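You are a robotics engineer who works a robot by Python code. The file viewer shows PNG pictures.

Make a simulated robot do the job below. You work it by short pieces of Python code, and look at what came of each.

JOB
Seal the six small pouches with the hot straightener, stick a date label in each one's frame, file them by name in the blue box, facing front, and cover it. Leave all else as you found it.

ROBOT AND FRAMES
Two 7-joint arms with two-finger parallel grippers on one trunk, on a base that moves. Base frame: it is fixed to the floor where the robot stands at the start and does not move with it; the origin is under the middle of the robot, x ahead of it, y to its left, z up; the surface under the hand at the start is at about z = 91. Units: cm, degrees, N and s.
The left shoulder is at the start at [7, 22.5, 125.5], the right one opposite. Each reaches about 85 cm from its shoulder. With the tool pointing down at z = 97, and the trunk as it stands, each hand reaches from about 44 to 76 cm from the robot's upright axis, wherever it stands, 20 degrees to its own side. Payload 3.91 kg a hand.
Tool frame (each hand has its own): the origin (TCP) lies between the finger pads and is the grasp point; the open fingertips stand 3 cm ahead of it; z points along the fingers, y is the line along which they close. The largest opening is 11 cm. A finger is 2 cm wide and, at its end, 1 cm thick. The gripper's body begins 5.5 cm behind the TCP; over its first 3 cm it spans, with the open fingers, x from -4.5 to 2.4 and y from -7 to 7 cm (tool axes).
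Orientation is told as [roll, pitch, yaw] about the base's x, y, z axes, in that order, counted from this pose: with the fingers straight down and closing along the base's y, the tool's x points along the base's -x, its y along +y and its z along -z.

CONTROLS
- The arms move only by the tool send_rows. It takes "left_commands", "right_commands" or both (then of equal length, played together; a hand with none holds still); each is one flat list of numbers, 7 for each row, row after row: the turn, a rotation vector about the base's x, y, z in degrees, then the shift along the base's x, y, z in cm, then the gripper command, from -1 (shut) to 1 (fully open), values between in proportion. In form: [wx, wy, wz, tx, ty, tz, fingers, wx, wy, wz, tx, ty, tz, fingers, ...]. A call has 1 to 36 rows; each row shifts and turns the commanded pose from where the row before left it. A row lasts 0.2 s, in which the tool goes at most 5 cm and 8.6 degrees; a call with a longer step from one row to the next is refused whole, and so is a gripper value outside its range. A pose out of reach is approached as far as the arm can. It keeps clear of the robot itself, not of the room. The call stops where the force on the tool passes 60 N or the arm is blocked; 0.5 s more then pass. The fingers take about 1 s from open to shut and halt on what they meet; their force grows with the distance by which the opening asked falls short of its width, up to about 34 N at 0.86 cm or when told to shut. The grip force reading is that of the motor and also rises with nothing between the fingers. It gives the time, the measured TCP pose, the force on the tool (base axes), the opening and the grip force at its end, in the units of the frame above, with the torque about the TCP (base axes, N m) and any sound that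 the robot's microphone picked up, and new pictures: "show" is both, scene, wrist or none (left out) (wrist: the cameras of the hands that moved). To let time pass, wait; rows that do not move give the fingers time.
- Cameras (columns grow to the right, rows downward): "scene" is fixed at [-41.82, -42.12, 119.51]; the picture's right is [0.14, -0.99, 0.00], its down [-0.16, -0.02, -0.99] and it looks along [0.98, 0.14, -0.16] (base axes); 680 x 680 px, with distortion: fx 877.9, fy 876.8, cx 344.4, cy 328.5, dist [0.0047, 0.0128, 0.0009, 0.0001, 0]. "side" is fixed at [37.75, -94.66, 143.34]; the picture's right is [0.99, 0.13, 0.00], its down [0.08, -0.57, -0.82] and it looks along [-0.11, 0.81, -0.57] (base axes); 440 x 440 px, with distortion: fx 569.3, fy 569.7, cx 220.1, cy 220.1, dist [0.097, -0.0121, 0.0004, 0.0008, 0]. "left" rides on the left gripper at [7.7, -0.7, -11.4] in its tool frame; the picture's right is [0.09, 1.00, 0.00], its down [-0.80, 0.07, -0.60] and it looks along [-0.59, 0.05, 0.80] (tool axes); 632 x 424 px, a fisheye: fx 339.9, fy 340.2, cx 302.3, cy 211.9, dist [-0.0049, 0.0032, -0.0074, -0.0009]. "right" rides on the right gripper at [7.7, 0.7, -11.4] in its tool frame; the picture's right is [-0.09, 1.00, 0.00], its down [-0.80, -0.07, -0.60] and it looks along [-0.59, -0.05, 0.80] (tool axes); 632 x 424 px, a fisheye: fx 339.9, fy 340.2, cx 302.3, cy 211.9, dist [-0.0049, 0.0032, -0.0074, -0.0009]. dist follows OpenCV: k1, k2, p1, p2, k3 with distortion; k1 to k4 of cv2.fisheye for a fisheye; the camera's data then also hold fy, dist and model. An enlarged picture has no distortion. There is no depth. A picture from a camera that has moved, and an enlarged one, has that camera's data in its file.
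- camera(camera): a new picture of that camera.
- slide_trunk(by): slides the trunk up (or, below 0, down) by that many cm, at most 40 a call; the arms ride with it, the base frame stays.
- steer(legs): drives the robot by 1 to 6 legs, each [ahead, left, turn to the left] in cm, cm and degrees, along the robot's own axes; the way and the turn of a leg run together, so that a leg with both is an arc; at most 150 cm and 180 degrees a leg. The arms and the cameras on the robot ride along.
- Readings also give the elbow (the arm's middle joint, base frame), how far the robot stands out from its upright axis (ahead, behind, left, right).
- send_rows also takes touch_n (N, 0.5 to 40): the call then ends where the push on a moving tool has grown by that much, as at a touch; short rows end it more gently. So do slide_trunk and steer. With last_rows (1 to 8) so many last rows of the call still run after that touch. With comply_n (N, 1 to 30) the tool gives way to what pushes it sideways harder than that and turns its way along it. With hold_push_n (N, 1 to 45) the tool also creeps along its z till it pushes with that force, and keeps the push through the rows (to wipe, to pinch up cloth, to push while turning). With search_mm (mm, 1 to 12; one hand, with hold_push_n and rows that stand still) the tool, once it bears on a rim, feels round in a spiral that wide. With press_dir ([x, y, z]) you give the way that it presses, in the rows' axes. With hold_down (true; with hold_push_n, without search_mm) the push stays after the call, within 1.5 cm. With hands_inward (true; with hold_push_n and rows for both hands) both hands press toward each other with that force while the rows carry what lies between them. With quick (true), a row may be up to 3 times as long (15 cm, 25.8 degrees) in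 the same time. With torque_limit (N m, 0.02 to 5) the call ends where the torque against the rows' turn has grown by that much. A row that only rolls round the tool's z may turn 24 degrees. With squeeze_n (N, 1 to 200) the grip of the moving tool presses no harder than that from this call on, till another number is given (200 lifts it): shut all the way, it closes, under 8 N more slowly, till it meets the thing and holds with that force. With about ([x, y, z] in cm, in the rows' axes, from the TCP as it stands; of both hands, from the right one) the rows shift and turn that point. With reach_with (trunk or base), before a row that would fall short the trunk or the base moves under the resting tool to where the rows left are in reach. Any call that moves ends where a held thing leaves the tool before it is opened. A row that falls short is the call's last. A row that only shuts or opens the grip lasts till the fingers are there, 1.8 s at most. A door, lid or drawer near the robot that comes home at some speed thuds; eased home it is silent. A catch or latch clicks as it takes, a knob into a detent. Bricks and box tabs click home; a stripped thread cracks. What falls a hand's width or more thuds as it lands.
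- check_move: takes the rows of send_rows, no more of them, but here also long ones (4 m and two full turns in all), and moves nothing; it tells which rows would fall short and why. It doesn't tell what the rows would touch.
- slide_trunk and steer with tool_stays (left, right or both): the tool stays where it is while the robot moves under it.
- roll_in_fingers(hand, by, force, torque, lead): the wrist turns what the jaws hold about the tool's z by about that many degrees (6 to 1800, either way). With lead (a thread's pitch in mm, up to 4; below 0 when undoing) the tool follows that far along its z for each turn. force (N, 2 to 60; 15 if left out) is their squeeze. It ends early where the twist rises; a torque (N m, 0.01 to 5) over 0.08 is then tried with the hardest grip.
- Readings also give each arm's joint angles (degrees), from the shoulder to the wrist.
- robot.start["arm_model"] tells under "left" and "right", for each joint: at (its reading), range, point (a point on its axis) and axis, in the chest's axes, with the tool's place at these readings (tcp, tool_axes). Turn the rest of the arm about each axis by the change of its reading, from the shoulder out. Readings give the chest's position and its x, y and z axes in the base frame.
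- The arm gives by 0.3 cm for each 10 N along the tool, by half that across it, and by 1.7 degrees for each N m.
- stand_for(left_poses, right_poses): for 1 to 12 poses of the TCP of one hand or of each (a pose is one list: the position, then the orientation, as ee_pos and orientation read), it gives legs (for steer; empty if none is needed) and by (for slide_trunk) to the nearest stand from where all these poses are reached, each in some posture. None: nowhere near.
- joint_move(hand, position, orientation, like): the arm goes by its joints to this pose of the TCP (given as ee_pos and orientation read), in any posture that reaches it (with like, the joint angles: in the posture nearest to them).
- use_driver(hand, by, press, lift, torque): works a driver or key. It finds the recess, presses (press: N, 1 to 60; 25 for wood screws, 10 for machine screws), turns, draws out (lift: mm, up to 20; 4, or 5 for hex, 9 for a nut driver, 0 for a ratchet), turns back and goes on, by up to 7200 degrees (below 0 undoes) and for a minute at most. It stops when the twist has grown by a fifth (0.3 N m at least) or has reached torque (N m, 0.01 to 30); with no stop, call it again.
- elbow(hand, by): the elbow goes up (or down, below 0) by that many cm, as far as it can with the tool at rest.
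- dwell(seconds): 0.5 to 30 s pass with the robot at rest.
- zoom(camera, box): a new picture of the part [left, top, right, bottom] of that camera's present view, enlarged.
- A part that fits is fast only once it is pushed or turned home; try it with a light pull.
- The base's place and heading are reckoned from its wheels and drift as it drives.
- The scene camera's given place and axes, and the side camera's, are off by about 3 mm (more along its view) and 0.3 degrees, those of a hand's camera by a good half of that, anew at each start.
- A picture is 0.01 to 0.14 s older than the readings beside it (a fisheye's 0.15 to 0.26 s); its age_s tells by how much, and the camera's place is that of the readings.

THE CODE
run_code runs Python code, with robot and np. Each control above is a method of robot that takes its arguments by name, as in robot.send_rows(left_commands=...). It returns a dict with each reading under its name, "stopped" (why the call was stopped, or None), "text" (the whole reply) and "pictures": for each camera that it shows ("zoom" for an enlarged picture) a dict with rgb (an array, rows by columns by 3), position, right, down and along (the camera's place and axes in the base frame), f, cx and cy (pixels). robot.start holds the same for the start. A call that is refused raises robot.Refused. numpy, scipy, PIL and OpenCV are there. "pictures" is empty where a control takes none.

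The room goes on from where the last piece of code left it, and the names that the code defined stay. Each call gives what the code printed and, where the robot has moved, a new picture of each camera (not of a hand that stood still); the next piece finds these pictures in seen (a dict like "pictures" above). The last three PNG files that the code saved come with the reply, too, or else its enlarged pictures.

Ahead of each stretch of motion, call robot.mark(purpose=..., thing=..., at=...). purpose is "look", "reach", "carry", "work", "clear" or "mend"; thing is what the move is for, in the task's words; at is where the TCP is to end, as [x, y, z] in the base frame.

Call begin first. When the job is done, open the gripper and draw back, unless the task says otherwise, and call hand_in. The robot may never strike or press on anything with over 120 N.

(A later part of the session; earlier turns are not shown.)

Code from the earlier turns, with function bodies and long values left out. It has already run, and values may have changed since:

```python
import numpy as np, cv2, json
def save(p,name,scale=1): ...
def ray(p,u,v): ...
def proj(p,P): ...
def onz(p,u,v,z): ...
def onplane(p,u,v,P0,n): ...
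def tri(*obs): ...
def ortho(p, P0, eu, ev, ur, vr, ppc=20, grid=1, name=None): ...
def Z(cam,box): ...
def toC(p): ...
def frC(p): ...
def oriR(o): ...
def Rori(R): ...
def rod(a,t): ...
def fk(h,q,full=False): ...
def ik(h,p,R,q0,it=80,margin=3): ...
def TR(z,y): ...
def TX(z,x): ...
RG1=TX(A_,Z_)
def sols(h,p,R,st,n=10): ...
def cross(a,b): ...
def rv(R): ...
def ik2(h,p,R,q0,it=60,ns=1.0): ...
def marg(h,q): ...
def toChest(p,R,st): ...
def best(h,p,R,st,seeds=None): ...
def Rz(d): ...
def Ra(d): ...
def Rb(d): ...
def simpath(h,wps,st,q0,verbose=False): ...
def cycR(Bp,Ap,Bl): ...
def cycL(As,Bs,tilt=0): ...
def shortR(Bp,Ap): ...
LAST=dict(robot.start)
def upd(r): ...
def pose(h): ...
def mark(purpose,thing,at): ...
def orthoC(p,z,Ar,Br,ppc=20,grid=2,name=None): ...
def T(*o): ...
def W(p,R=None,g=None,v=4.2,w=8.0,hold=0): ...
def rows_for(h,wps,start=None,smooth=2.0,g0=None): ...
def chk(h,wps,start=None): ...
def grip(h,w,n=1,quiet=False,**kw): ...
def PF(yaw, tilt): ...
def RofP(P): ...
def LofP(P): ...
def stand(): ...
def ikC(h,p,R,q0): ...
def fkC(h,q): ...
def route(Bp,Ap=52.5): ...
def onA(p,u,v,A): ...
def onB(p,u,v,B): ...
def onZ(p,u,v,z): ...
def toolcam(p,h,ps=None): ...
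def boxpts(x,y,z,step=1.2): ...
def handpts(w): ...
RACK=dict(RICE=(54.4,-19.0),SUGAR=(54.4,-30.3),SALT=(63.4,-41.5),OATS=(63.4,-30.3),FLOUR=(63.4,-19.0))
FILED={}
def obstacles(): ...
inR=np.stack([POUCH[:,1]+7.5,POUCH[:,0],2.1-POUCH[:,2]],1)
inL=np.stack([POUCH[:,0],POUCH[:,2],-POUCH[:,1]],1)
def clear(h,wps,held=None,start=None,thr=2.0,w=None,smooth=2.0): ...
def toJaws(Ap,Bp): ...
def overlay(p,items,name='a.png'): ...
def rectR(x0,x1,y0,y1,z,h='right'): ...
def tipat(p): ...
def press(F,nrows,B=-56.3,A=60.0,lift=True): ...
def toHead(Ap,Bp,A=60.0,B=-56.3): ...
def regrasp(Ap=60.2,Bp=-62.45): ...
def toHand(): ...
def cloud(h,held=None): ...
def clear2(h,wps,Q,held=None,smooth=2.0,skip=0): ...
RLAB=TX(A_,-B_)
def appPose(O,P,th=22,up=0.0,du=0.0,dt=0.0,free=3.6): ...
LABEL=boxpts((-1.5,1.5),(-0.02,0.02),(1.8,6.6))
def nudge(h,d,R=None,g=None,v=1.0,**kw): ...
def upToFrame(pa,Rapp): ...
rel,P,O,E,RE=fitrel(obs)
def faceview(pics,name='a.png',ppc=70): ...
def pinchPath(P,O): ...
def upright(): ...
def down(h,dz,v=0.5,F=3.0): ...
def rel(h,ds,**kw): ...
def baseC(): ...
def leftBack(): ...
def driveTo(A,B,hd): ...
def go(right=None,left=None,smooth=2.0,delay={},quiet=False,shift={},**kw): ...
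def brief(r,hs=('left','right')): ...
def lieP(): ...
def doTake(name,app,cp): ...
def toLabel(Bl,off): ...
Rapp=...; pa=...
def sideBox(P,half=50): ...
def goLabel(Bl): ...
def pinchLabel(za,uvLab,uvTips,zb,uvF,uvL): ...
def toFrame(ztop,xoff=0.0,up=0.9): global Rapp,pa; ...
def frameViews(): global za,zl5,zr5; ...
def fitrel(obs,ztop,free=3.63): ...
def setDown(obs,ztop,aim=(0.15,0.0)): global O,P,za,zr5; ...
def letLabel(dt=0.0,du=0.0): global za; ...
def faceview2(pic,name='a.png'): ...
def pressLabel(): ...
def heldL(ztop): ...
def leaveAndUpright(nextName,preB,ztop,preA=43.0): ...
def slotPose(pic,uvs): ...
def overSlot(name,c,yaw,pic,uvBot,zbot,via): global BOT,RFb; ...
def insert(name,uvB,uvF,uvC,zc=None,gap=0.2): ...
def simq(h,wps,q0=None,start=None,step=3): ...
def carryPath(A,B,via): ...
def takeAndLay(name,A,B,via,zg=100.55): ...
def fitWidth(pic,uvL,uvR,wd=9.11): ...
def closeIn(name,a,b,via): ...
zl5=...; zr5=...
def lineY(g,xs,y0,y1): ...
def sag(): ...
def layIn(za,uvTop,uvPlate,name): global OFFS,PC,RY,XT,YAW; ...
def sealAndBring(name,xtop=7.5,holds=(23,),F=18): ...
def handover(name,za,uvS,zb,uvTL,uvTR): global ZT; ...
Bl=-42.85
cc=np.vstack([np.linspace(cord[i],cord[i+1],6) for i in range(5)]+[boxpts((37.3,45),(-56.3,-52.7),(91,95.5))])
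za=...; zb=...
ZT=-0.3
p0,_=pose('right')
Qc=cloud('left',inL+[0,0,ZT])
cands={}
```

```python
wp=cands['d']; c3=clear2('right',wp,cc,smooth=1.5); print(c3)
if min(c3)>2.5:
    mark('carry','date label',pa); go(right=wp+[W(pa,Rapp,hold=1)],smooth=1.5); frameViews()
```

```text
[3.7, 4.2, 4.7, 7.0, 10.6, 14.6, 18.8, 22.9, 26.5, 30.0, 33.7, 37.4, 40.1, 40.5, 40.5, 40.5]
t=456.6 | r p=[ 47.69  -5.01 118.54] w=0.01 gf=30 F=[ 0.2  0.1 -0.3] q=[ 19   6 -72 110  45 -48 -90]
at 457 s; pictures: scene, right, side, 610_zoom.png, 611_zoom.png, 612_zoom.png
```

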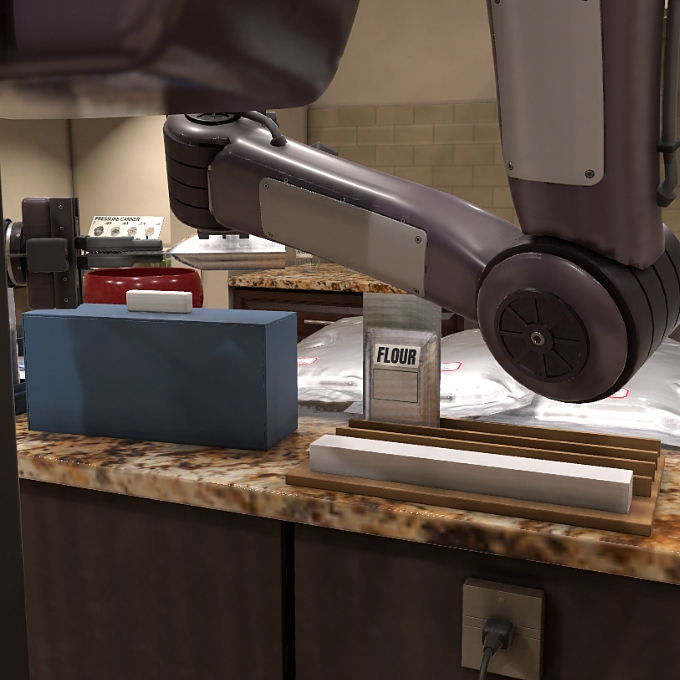

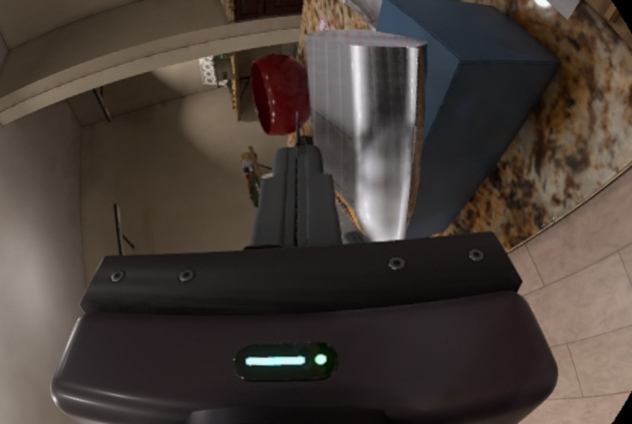

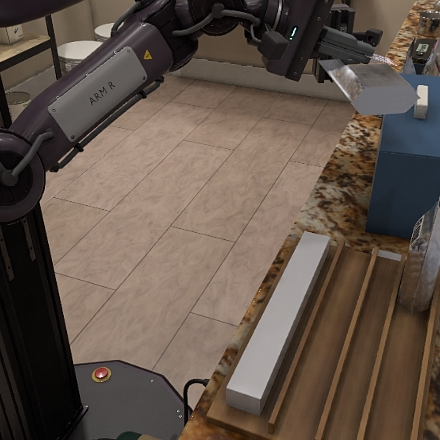

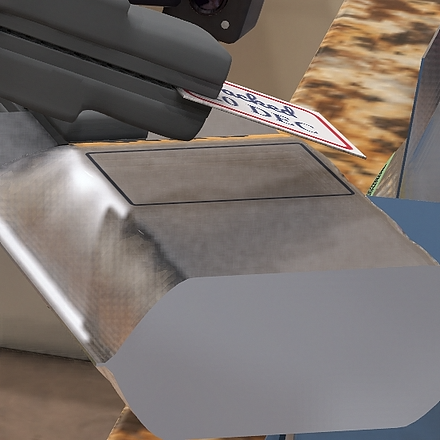

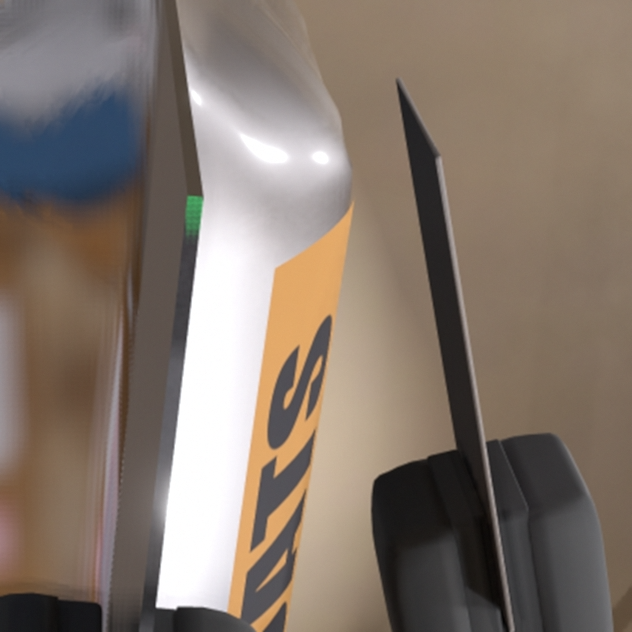

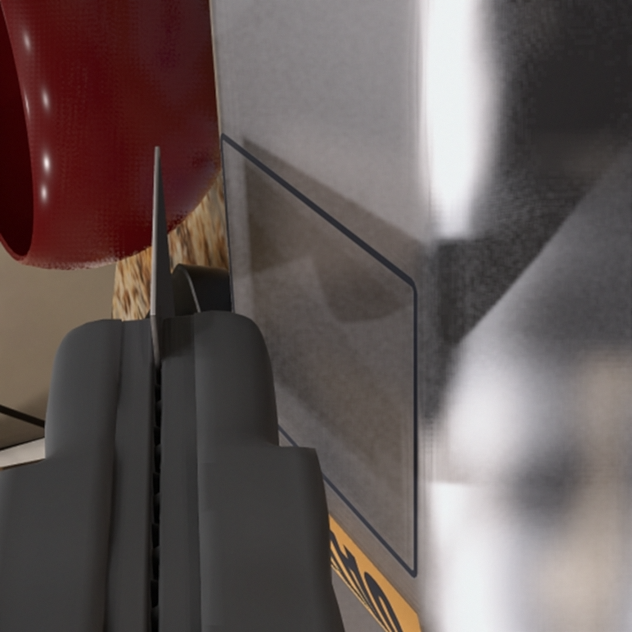

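```python
obs=[(za,'side','TL',(85,153)),(za,'side','BL',(132,206)),(za,'side','BR',(356,194)),(za,'side','eT',(313,111)),(za,'side','eB',(367,156)),(za,'side','hB',(182,95)),
(zr5,'right','BR',(222,134)),(zr5,'right','BL',(415,286)),(zr5,'right','TL',(415,578)),(zr5,'right','eB',(157,147)),(zr5,'right','hB',(154,316)),
(zl5,'left','eB',(398,79)),(zl5,'left','eT',(439,155)),(zl5,'left','sR',(195,196))]
setDown(obs,ZT,aim=(0.1,0.0))
```

```text
end-target [ 0.29 -0.21  0.9 ] yaw -0.5 roll -0.9 pitch 18.9 pouch [ 0.1   0.36  0.   -0.59  0.47  0.44] normal [0.   0.02 1.  ] maxres 0.07
t=457.5 | r p=[ 47.38  -4.9  117.38] w=0.01 gf=29 F=[0.5 0.  1.9] q=[ 19   6 -73 109  44 -46 -89]
at 458 s; pictures: scene, right, side, 615_zoom.png, 616_zoom.png
```

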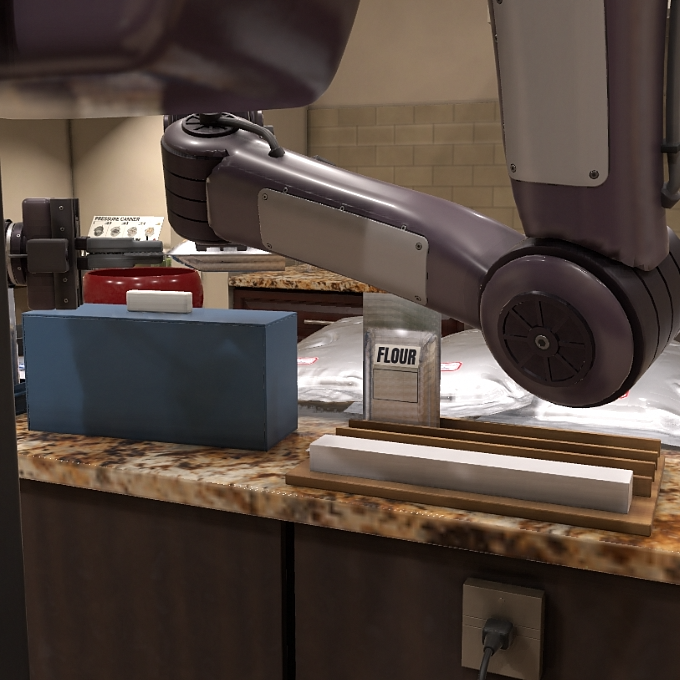

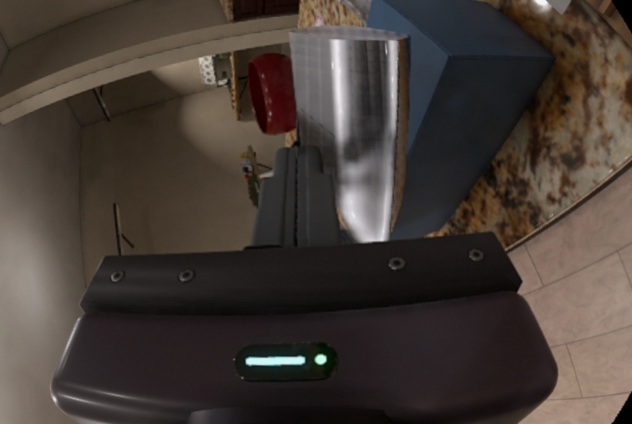

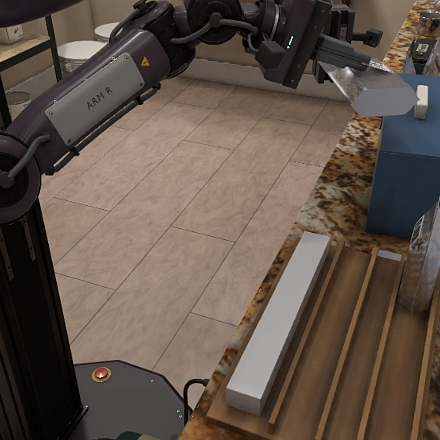

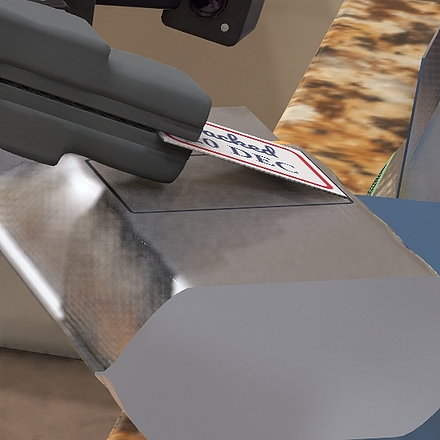

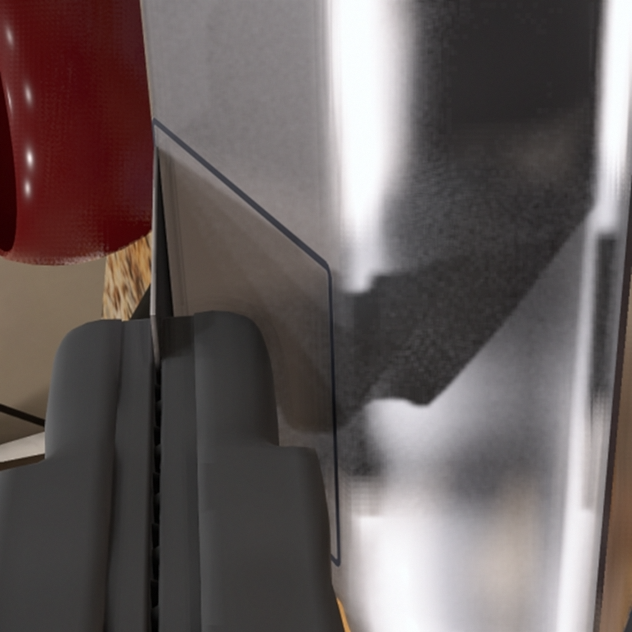

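```python
mark('work','date label',pose('right')[0]+P@[0,-0.13,0.05])
rel('right',[P@[0,-0.13,0.06],[0,0,0]]); za=Z('side',[335,40,410,115]); zr5=Z('right',[275,85,385,215]); print(pose('right')[0],toC(LAST['right_ft_force']))
```

```text
[ 47.37  -5.01 117.37] [-0.5   1.11  3.1 ]
at 458 s; pictures: scene, side, 619_zoom.png, 620_zoom.png
```

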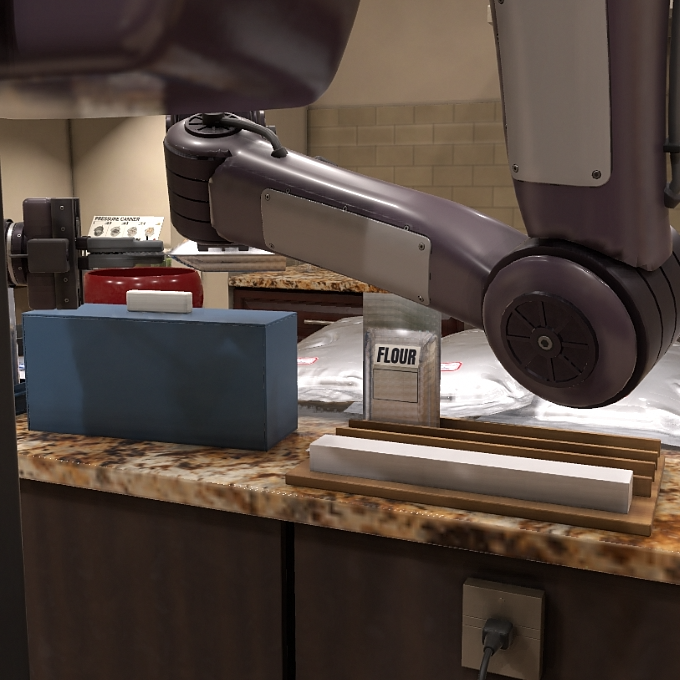

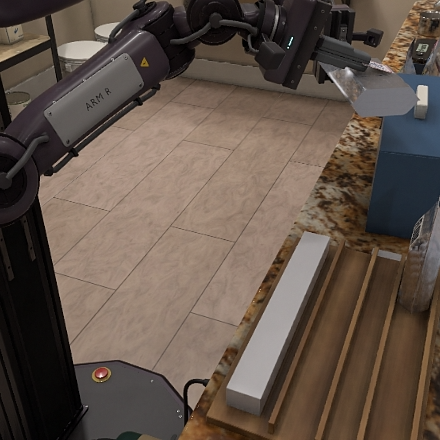

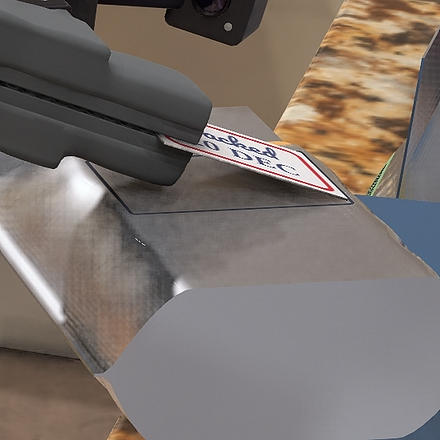

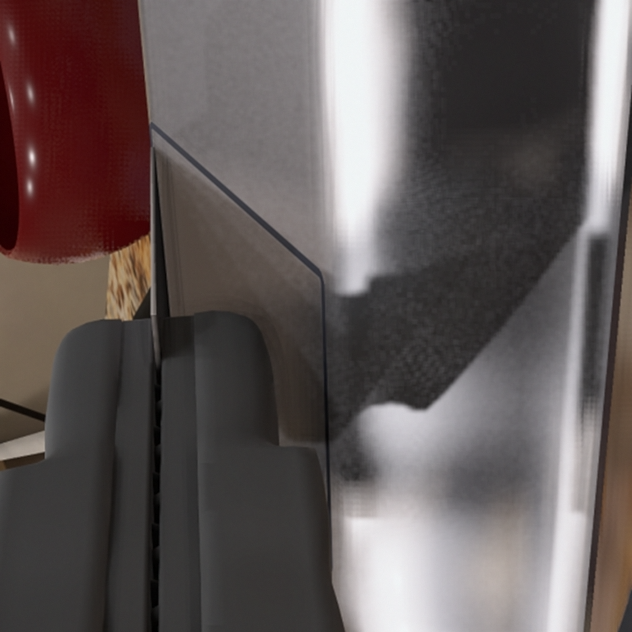

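```python
letLabel(dt=-0.08)
```

```text
at 461 s; pictures: scene, right, side, a.png
```

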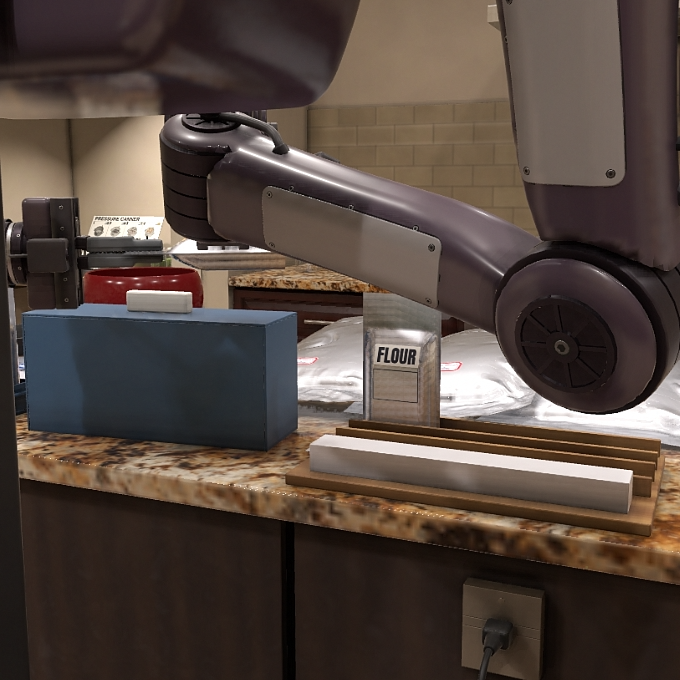

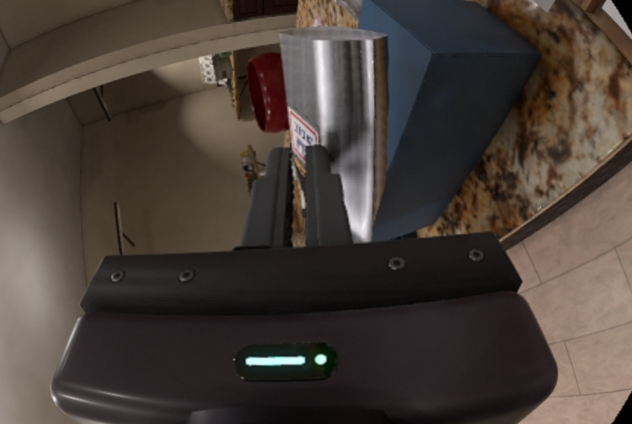

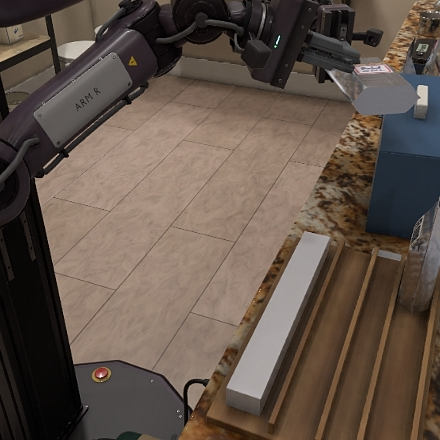

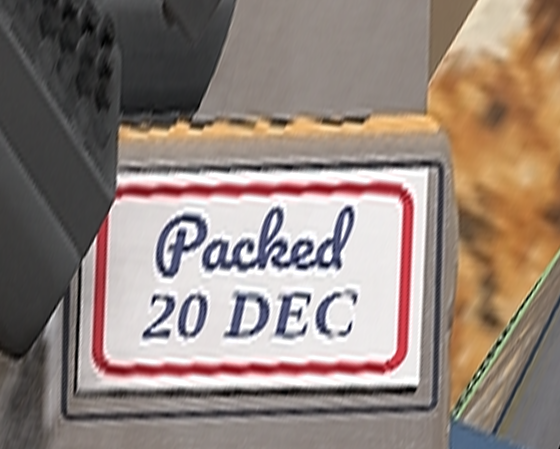

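```python
ZT=-0.6
if pressLabel():
    za=Z('side',[335,40,410,115]); faceview2(za)
    if leaveAndUpright('OATS',-18.6,ZT):
        mark('carry','OATS pouch',[45,46,117.5]); driveTo(2.0,24.0,0.3)
        zb1=Z('left',[140,0,330,250]); save(zb1,'b.png')
```

```text
t=466.3 | r p=[ 49.84  -3.47 113.44] w=3.80 gf=18 F=[-0.3 -2.   2.2] q=[ 21   8 -78  92  44 -16 -75]
t=466.3 | l p=[ 45.73   4.92 113.29] w=0.08 gf=34 F=[ 0.   2.7 -2.5] q=[  64   81 -120  103   42   44  -20]
every row is in reach every row is in reach (17, {}) (22, {})
t=472.9 | r p=[ 43.1  -18.65 101.39] w=10.24 gf=0 F=[-0.2  0.4 -0.5] q=[  -4    5  -70   80   72    7 -166] | l p=[ 44.96   0.82 117.76] w=0.08 gf=34 F=[-1.2 -0.  -1. ] q=[ 124   46 -128  118  -69   15 -114]
stop None base (array([ 1.4 , 23.86]), 0.6999999999999993)
at 476 s; pictures: scene, right, left, side, a.png, b.png
```

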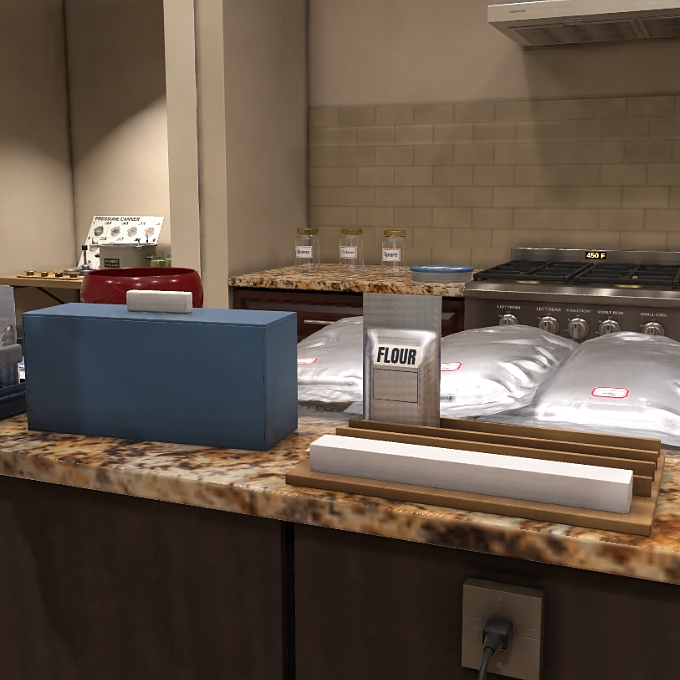

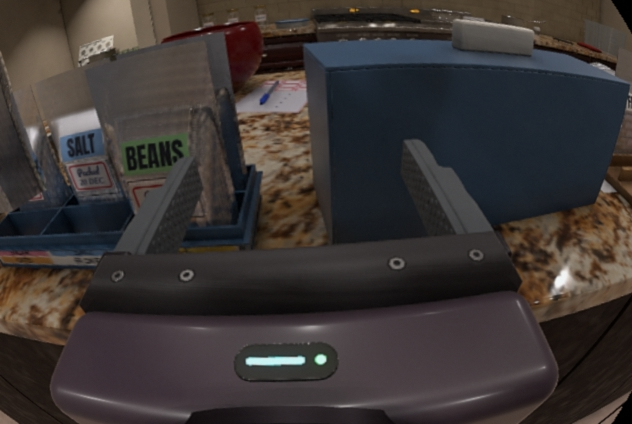

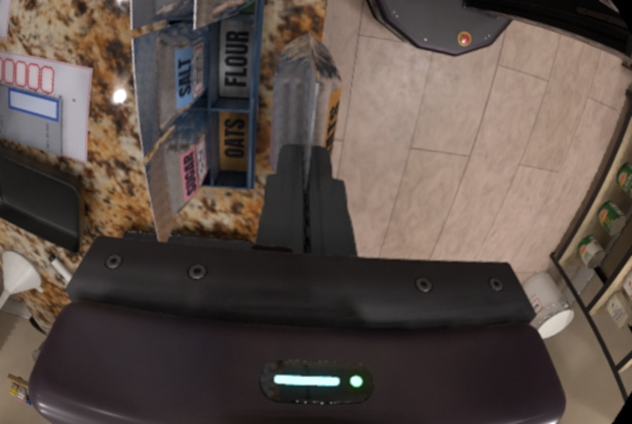

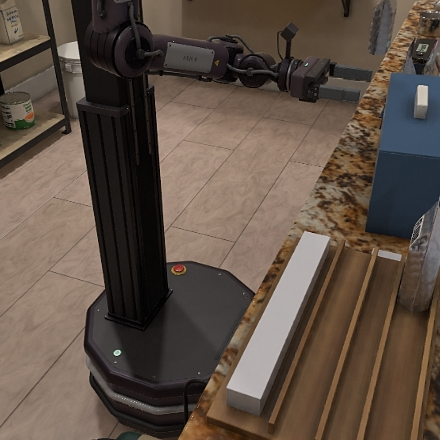

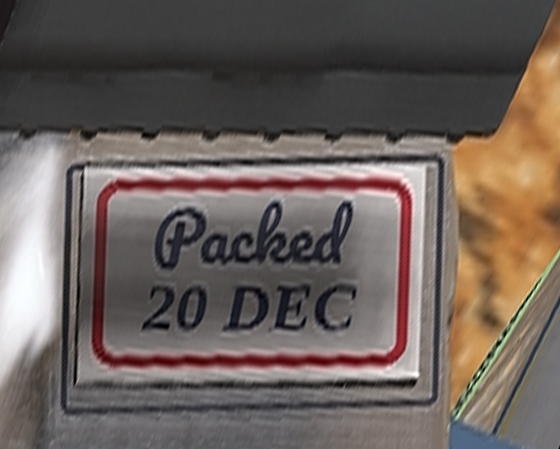

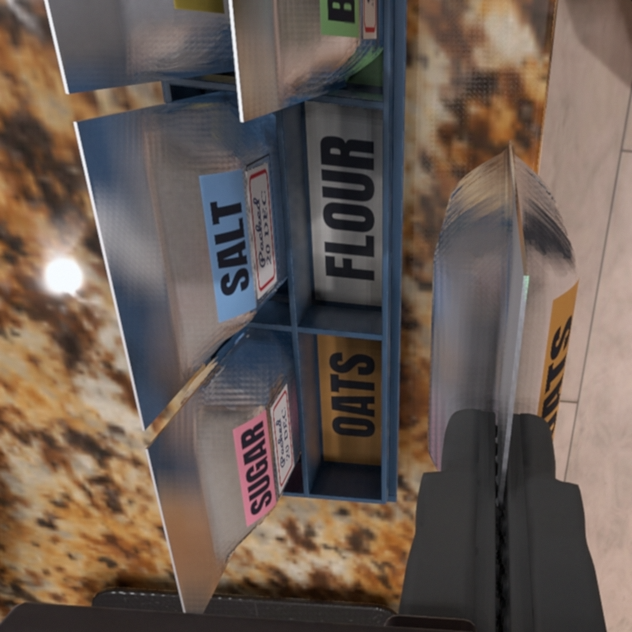

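```python
zs=Z('right',[55,125,125,205]); ZCV2=Z('right',[280,0,632,260]); 
c,yaw=slotPose(zb1,[(299,333),(382,340),(381,497),(309,494)]); print('SUGAR top',onZ(zb1,148,447,107.8),'SALT top',onZ(zb1,76,122,107.8),onZ(zb1,144,430,107.8))
if overSlot('OATS',c,np.clip(yaw,-1,0.3),zb1,(511,146),15.9,[[-6.0,-1.0,4.0],[-0.3,0,1.6]]):
    zb1=Z('left',[245,0,375,150])
```

```text
[[53.59, 51.45], [49.43, 51.4], [49.49, 60.81], [53.68, 61.01]]
SUGAR top [ 55.83  51.19 107.8 ] SALT top [ 55.8   41.53 107.8 ] [ 55.84  50.54 107.8 ]
slot [51.55 56.17 94.85] yaw -0.4 bot [ 0.17 -0.14 15.9 ] tg [ 51.41  56.34 111.45]
every row is in reach (9, {('held', 'box'): (0.6, 6), ('held', 'SUGAR'): (1.9, 6)})
t=478.9 | l p=[ 51.63  56.3  111.4 ] w=0.08 gf=34 F=[-0.6 -0.4 -0.7] q=[ 112   50 -130   95  -66   12 -139]
at 479 s; pictures: scene, left, side, 639_zoom.png, 640_zoom.png, 643_zoom.png
```

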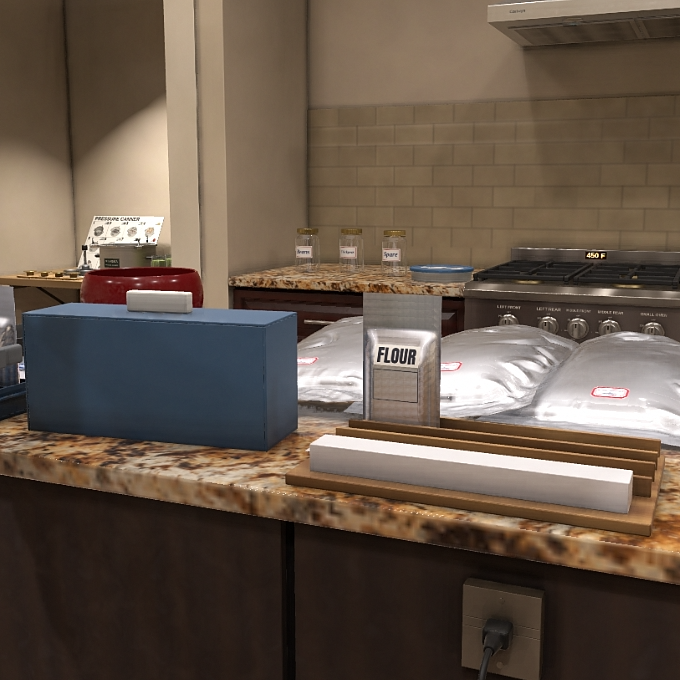

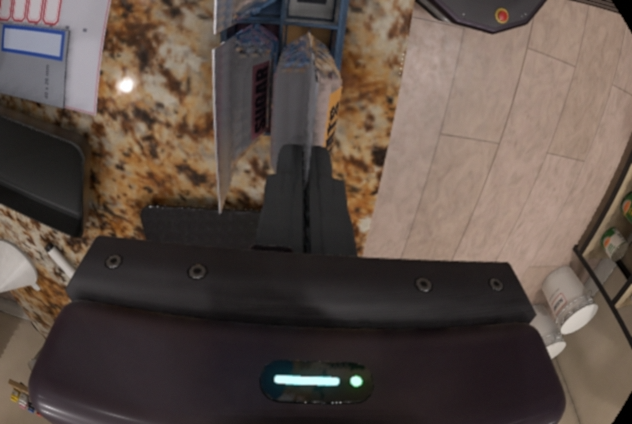

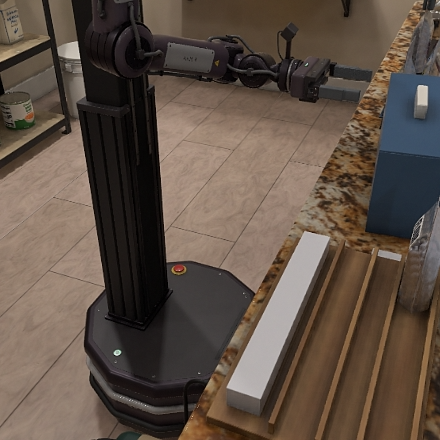

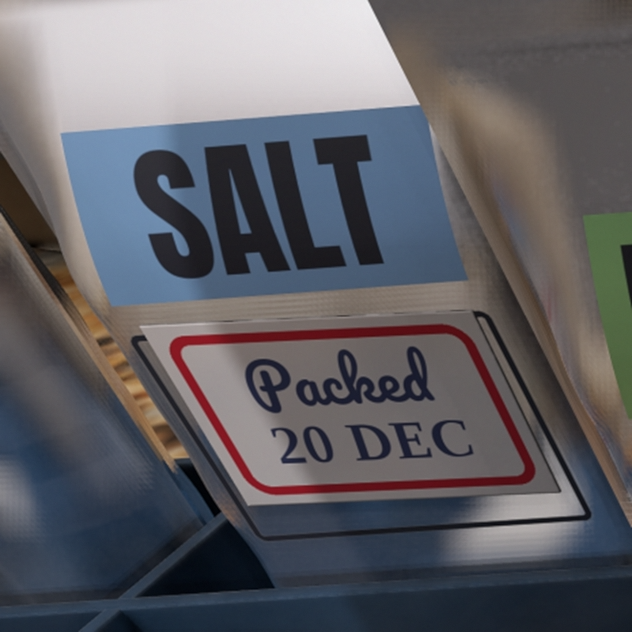

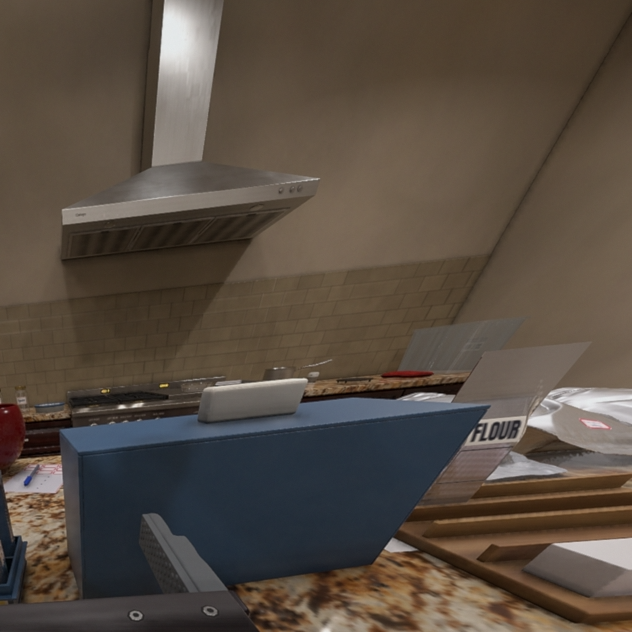

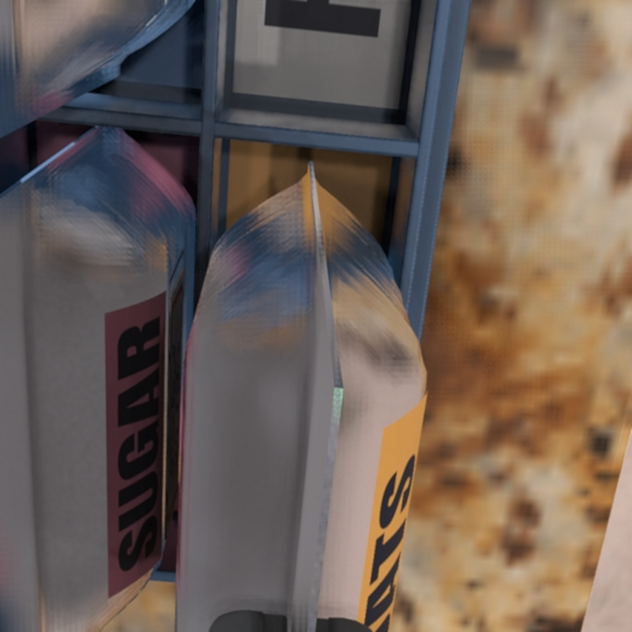

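```python
ok=insert('OATS',(214,137),(417,157),(311,161),gap=0.24); print(ok,pose('left')[0][2]-BOT[2]); zb1=Z('left',[245,0,375,150])
```

```text
ends [53.4  51.28 94.85] [49.14 51.29 94.85] corner [51.37 51.48 95.5 ] shift [-0.1   0.05  0.  ]
t=482.0 STOP stopped in row 9 (left hand): the force on the tool changed by as much | l p=[ 51.39  56.4  107.08] w=0.08 gf=34 F=[ 0.3  0.1 -1.3] q=[ 105   50 -127   92  -64    8 -140]
True 91.17999999999999
at 482 s; pictures: scene, left, side, 647_zoom.png
```

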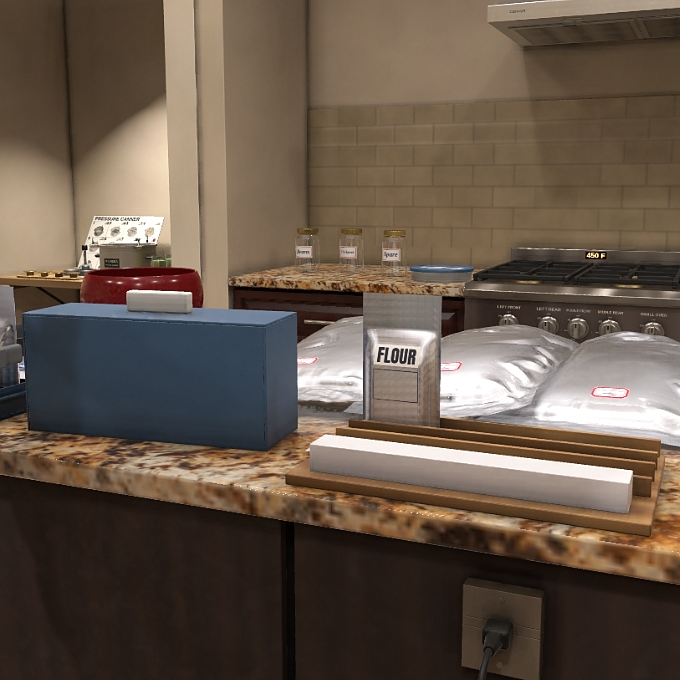

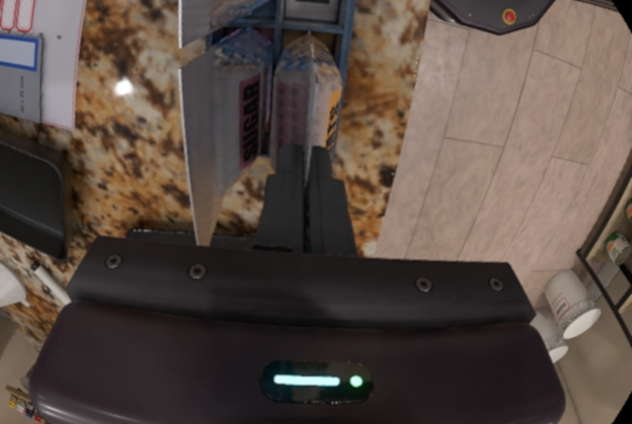

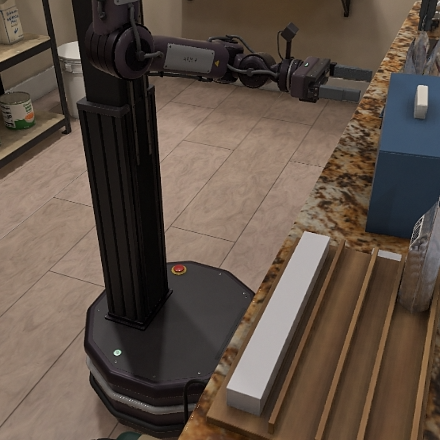

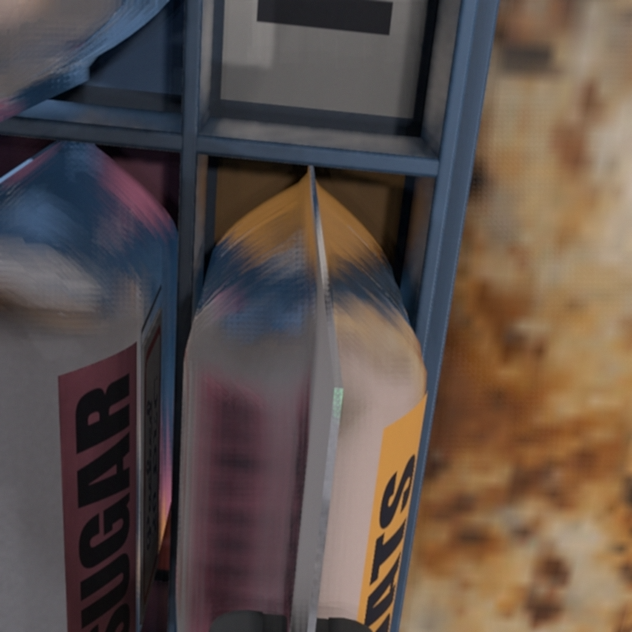

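```python
FILED['OATS']=(51.6,56.3)
wl=leftBack(); k=chk('left',wl); c=clear('left',wl[1:],start=(wl[0]['p'],wl[0]['R']),w=2.6); print(k,c)
if 'every' in k and not c[1]:
    mark('clear','OATS pouch',wl[-1]['p']); grip('left',2.6); go(left=wl)
    mark('reach','FLOUR pouch',[43.1,-18.0,101.3]); driveTo(1.9,-20.0,0.2)
    za=Z('right',[100,0,500,250]); print(pose('right'))
```

```text
every row is in reach (21, {})
t=482.9 | l p=[ 51.33  56.43 107.08] w=2.56 gf=0 F=[-0.1 -0.1 -0.2] q=[ 105   50 -127   92  -64    8 -140]
t=488.5 | l p=[ 40.12  47.6  113.89] w=2.56 gf=0 F=[ 0.6 -0.2  0.7] q=[  65   87 -124  113   37   42  -29]
stop None base (array([  2.34, -19.15]), 1.0)
(array([ 43.38, -16.12, 101.51]), array([[-0.  ,  0.01,  1.  ],
       [ 0.  , -1.  ,  0.01],
       [ 1.  ,  0.  ,  0.  ]]))
at 492 s; pictures: scene, right, left, side, 654_zoom.png
```

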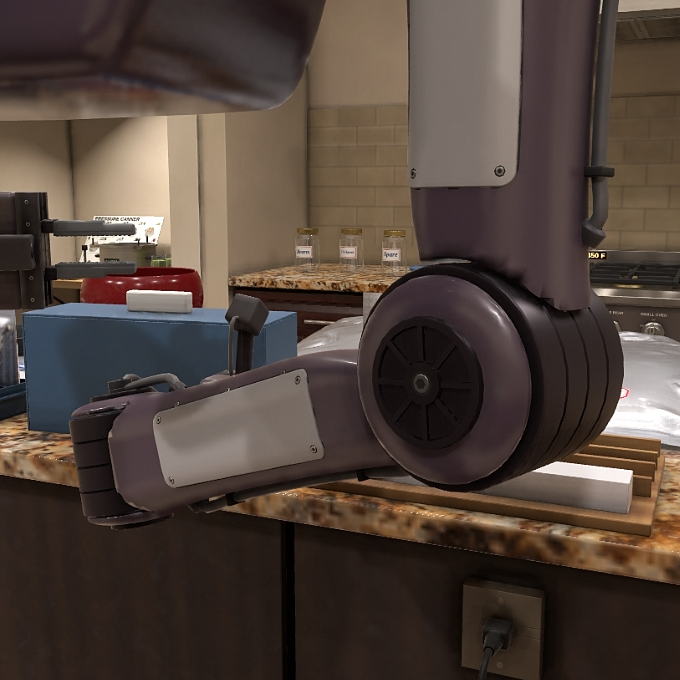

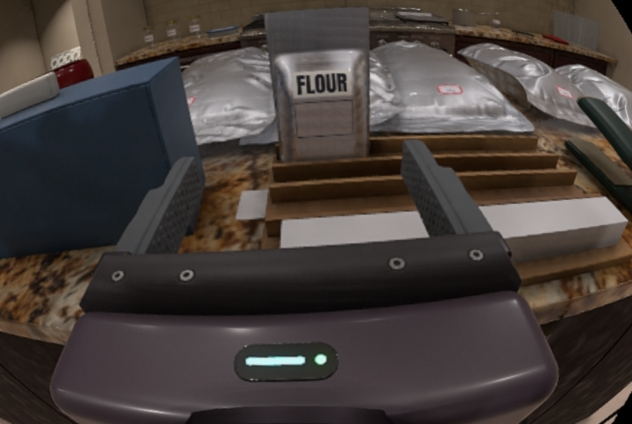

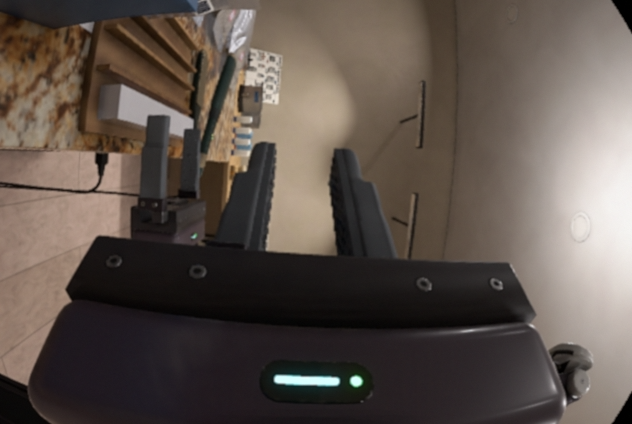

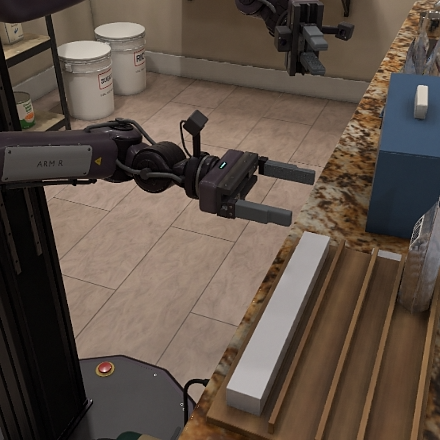

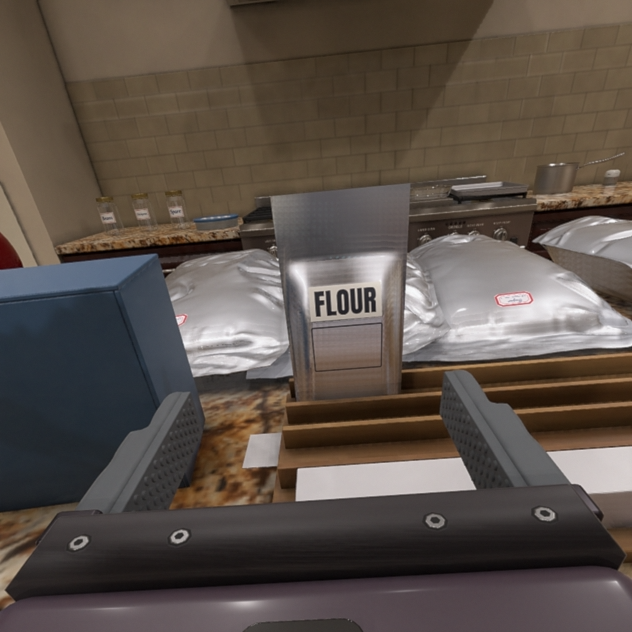

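```python
q=[onA(za,*uv,63.2) for uv in ((271,195.5),(410,184))]; print(q)
print('cover',onZ(za,120,291,105.1),onZ(za,157,254,105.1),onZ(za,205,420,91))
z3=Z('right',[220,165,300,245]); ZFL=z3; z4=Z('right',[120,45,220,130]); ZC3=z4; z5=Z('side',[355,215,425,285]); ZFS=z5
Bp=(q[0][1]+q[1][1])/2; RACK.pop('FLOUR',None)
w=[W([53,Bp,100.9],RG1,g=10.4,v=3.5),W([58.2,Bp,100.6],RG1,v=2.5,hold=1)]
via=[W([57,-32,109],Rz(3)@Rb(6)@RG1)]
OFF=np.array([0.2,0.3,0])
cp=carryPath(63.2,Bp,via); k=chk('right',w+[W([61.1,Bp,100.5],RG1)]+cp); print(k,clear('right',w),clear('right',cp,inR,start=(np.array([61.1,Bp,100.5]),RG1),w=9.2,thr=1.6,smooth=1.5))
```

```text
[array([ 63.2 , -13.37, 108.03]), array([ 63.2 , -22.56, 107.91])]
cover [ 52.46  -6.44 105.1 ] [ 64.1   -4.26 105.1 ] [63.75 -4.32 91.  ]
every row is in reach (8, {('body', 'bar'): (1.0, 5)}) (26, {('body', 'bar'): (1.4, 0), ('held', 'counter'): (1.4, 25), ('held', 'rack'): (0.0, 0), ('held', 'head'): (1.0, 22)})
at 492 s; pictures: scene, side, 656_zoom.png, 657_zoom.png, 658_zoom.png
```

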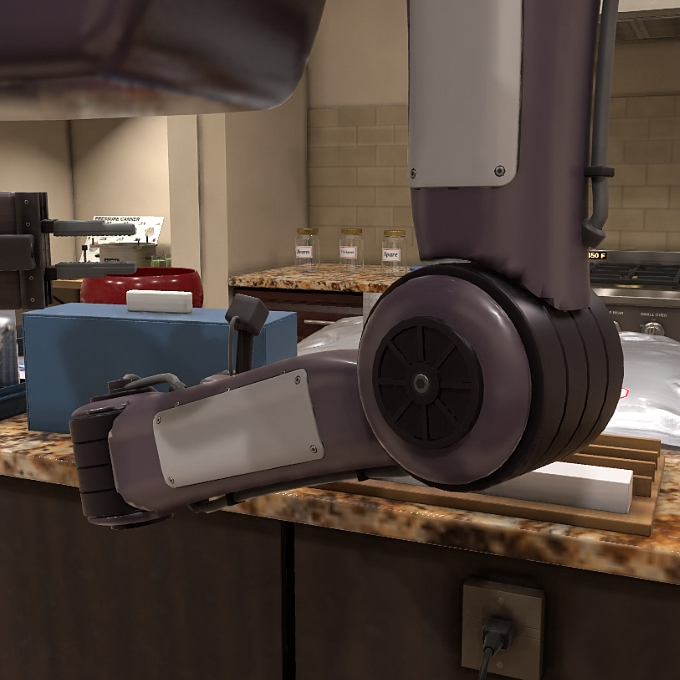

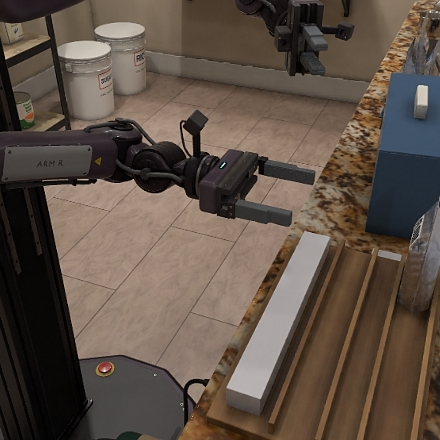

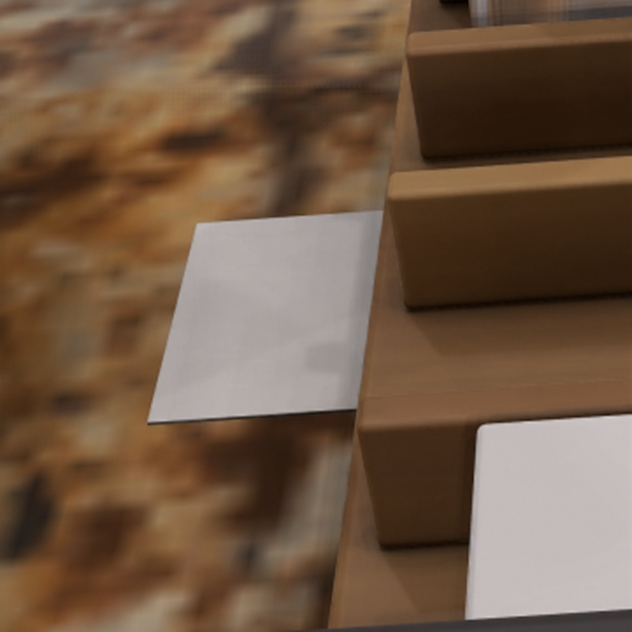

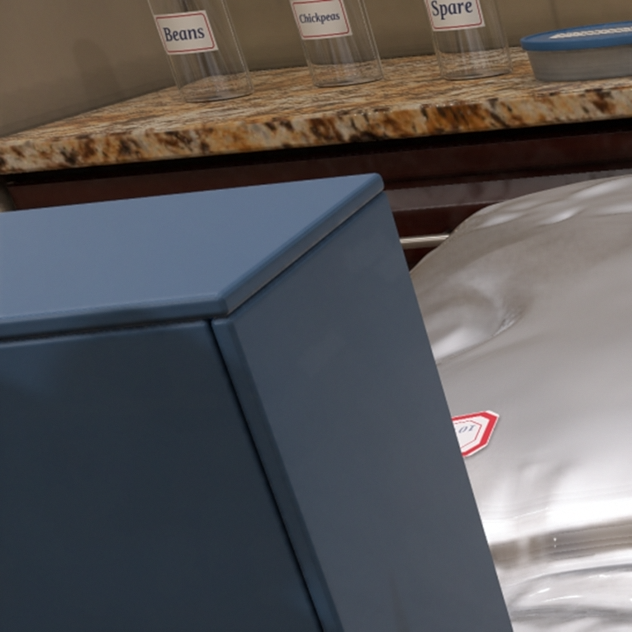

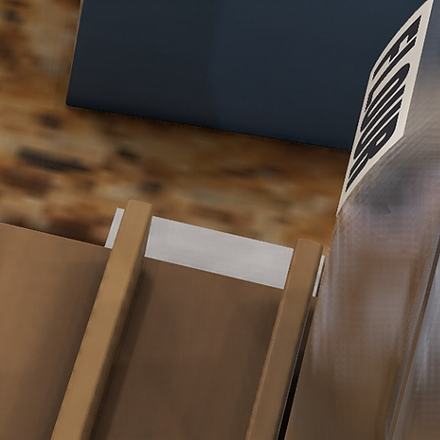

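```python
print('label',[onZ(ZFL,*uv,91.05)[:2].round(2).tolist() for uv in ((197,224),(148,423))],'base edge',[onZ(ZFL,*uv,92)[:2].round(2).tolist() for uv in ((383,210),(356,409),(328,628))])
print('side label',[onZ(ZFS,*uv,91.05)[:2].round(2).tolist() for uv in ((118,208),(325,255))],'cover foot',[onZ(ZFS,*uv,91)[:2].round(2).tolist() for uv in ((67,104),(345,150))])
mark('reach','FLOUR pouch',[61.1,Bp,100.5]); go(right=w,smooth=1.5); za=Z('right',[150,0,470,250])
```

```text
label [[60.52, -9.17], [55.77, -9.25]] base edge [[59.06, -12.17], [54.54, -12.24], [50.6, -12.32]]
side label [[56.06, -10.5], [60.83, -10.44]] cover foot [[54.13, -6.69], [60.71, -6.01]]
t=493.6 | r p=[ 57.85 -18.25 100.62] w=10.43 gf=0 F=[0.  0.  0.1] q=[  11    1  -60   65   58    2 -157]
at 494 s; pictures: scene, right, side, 662_zoom.png
```

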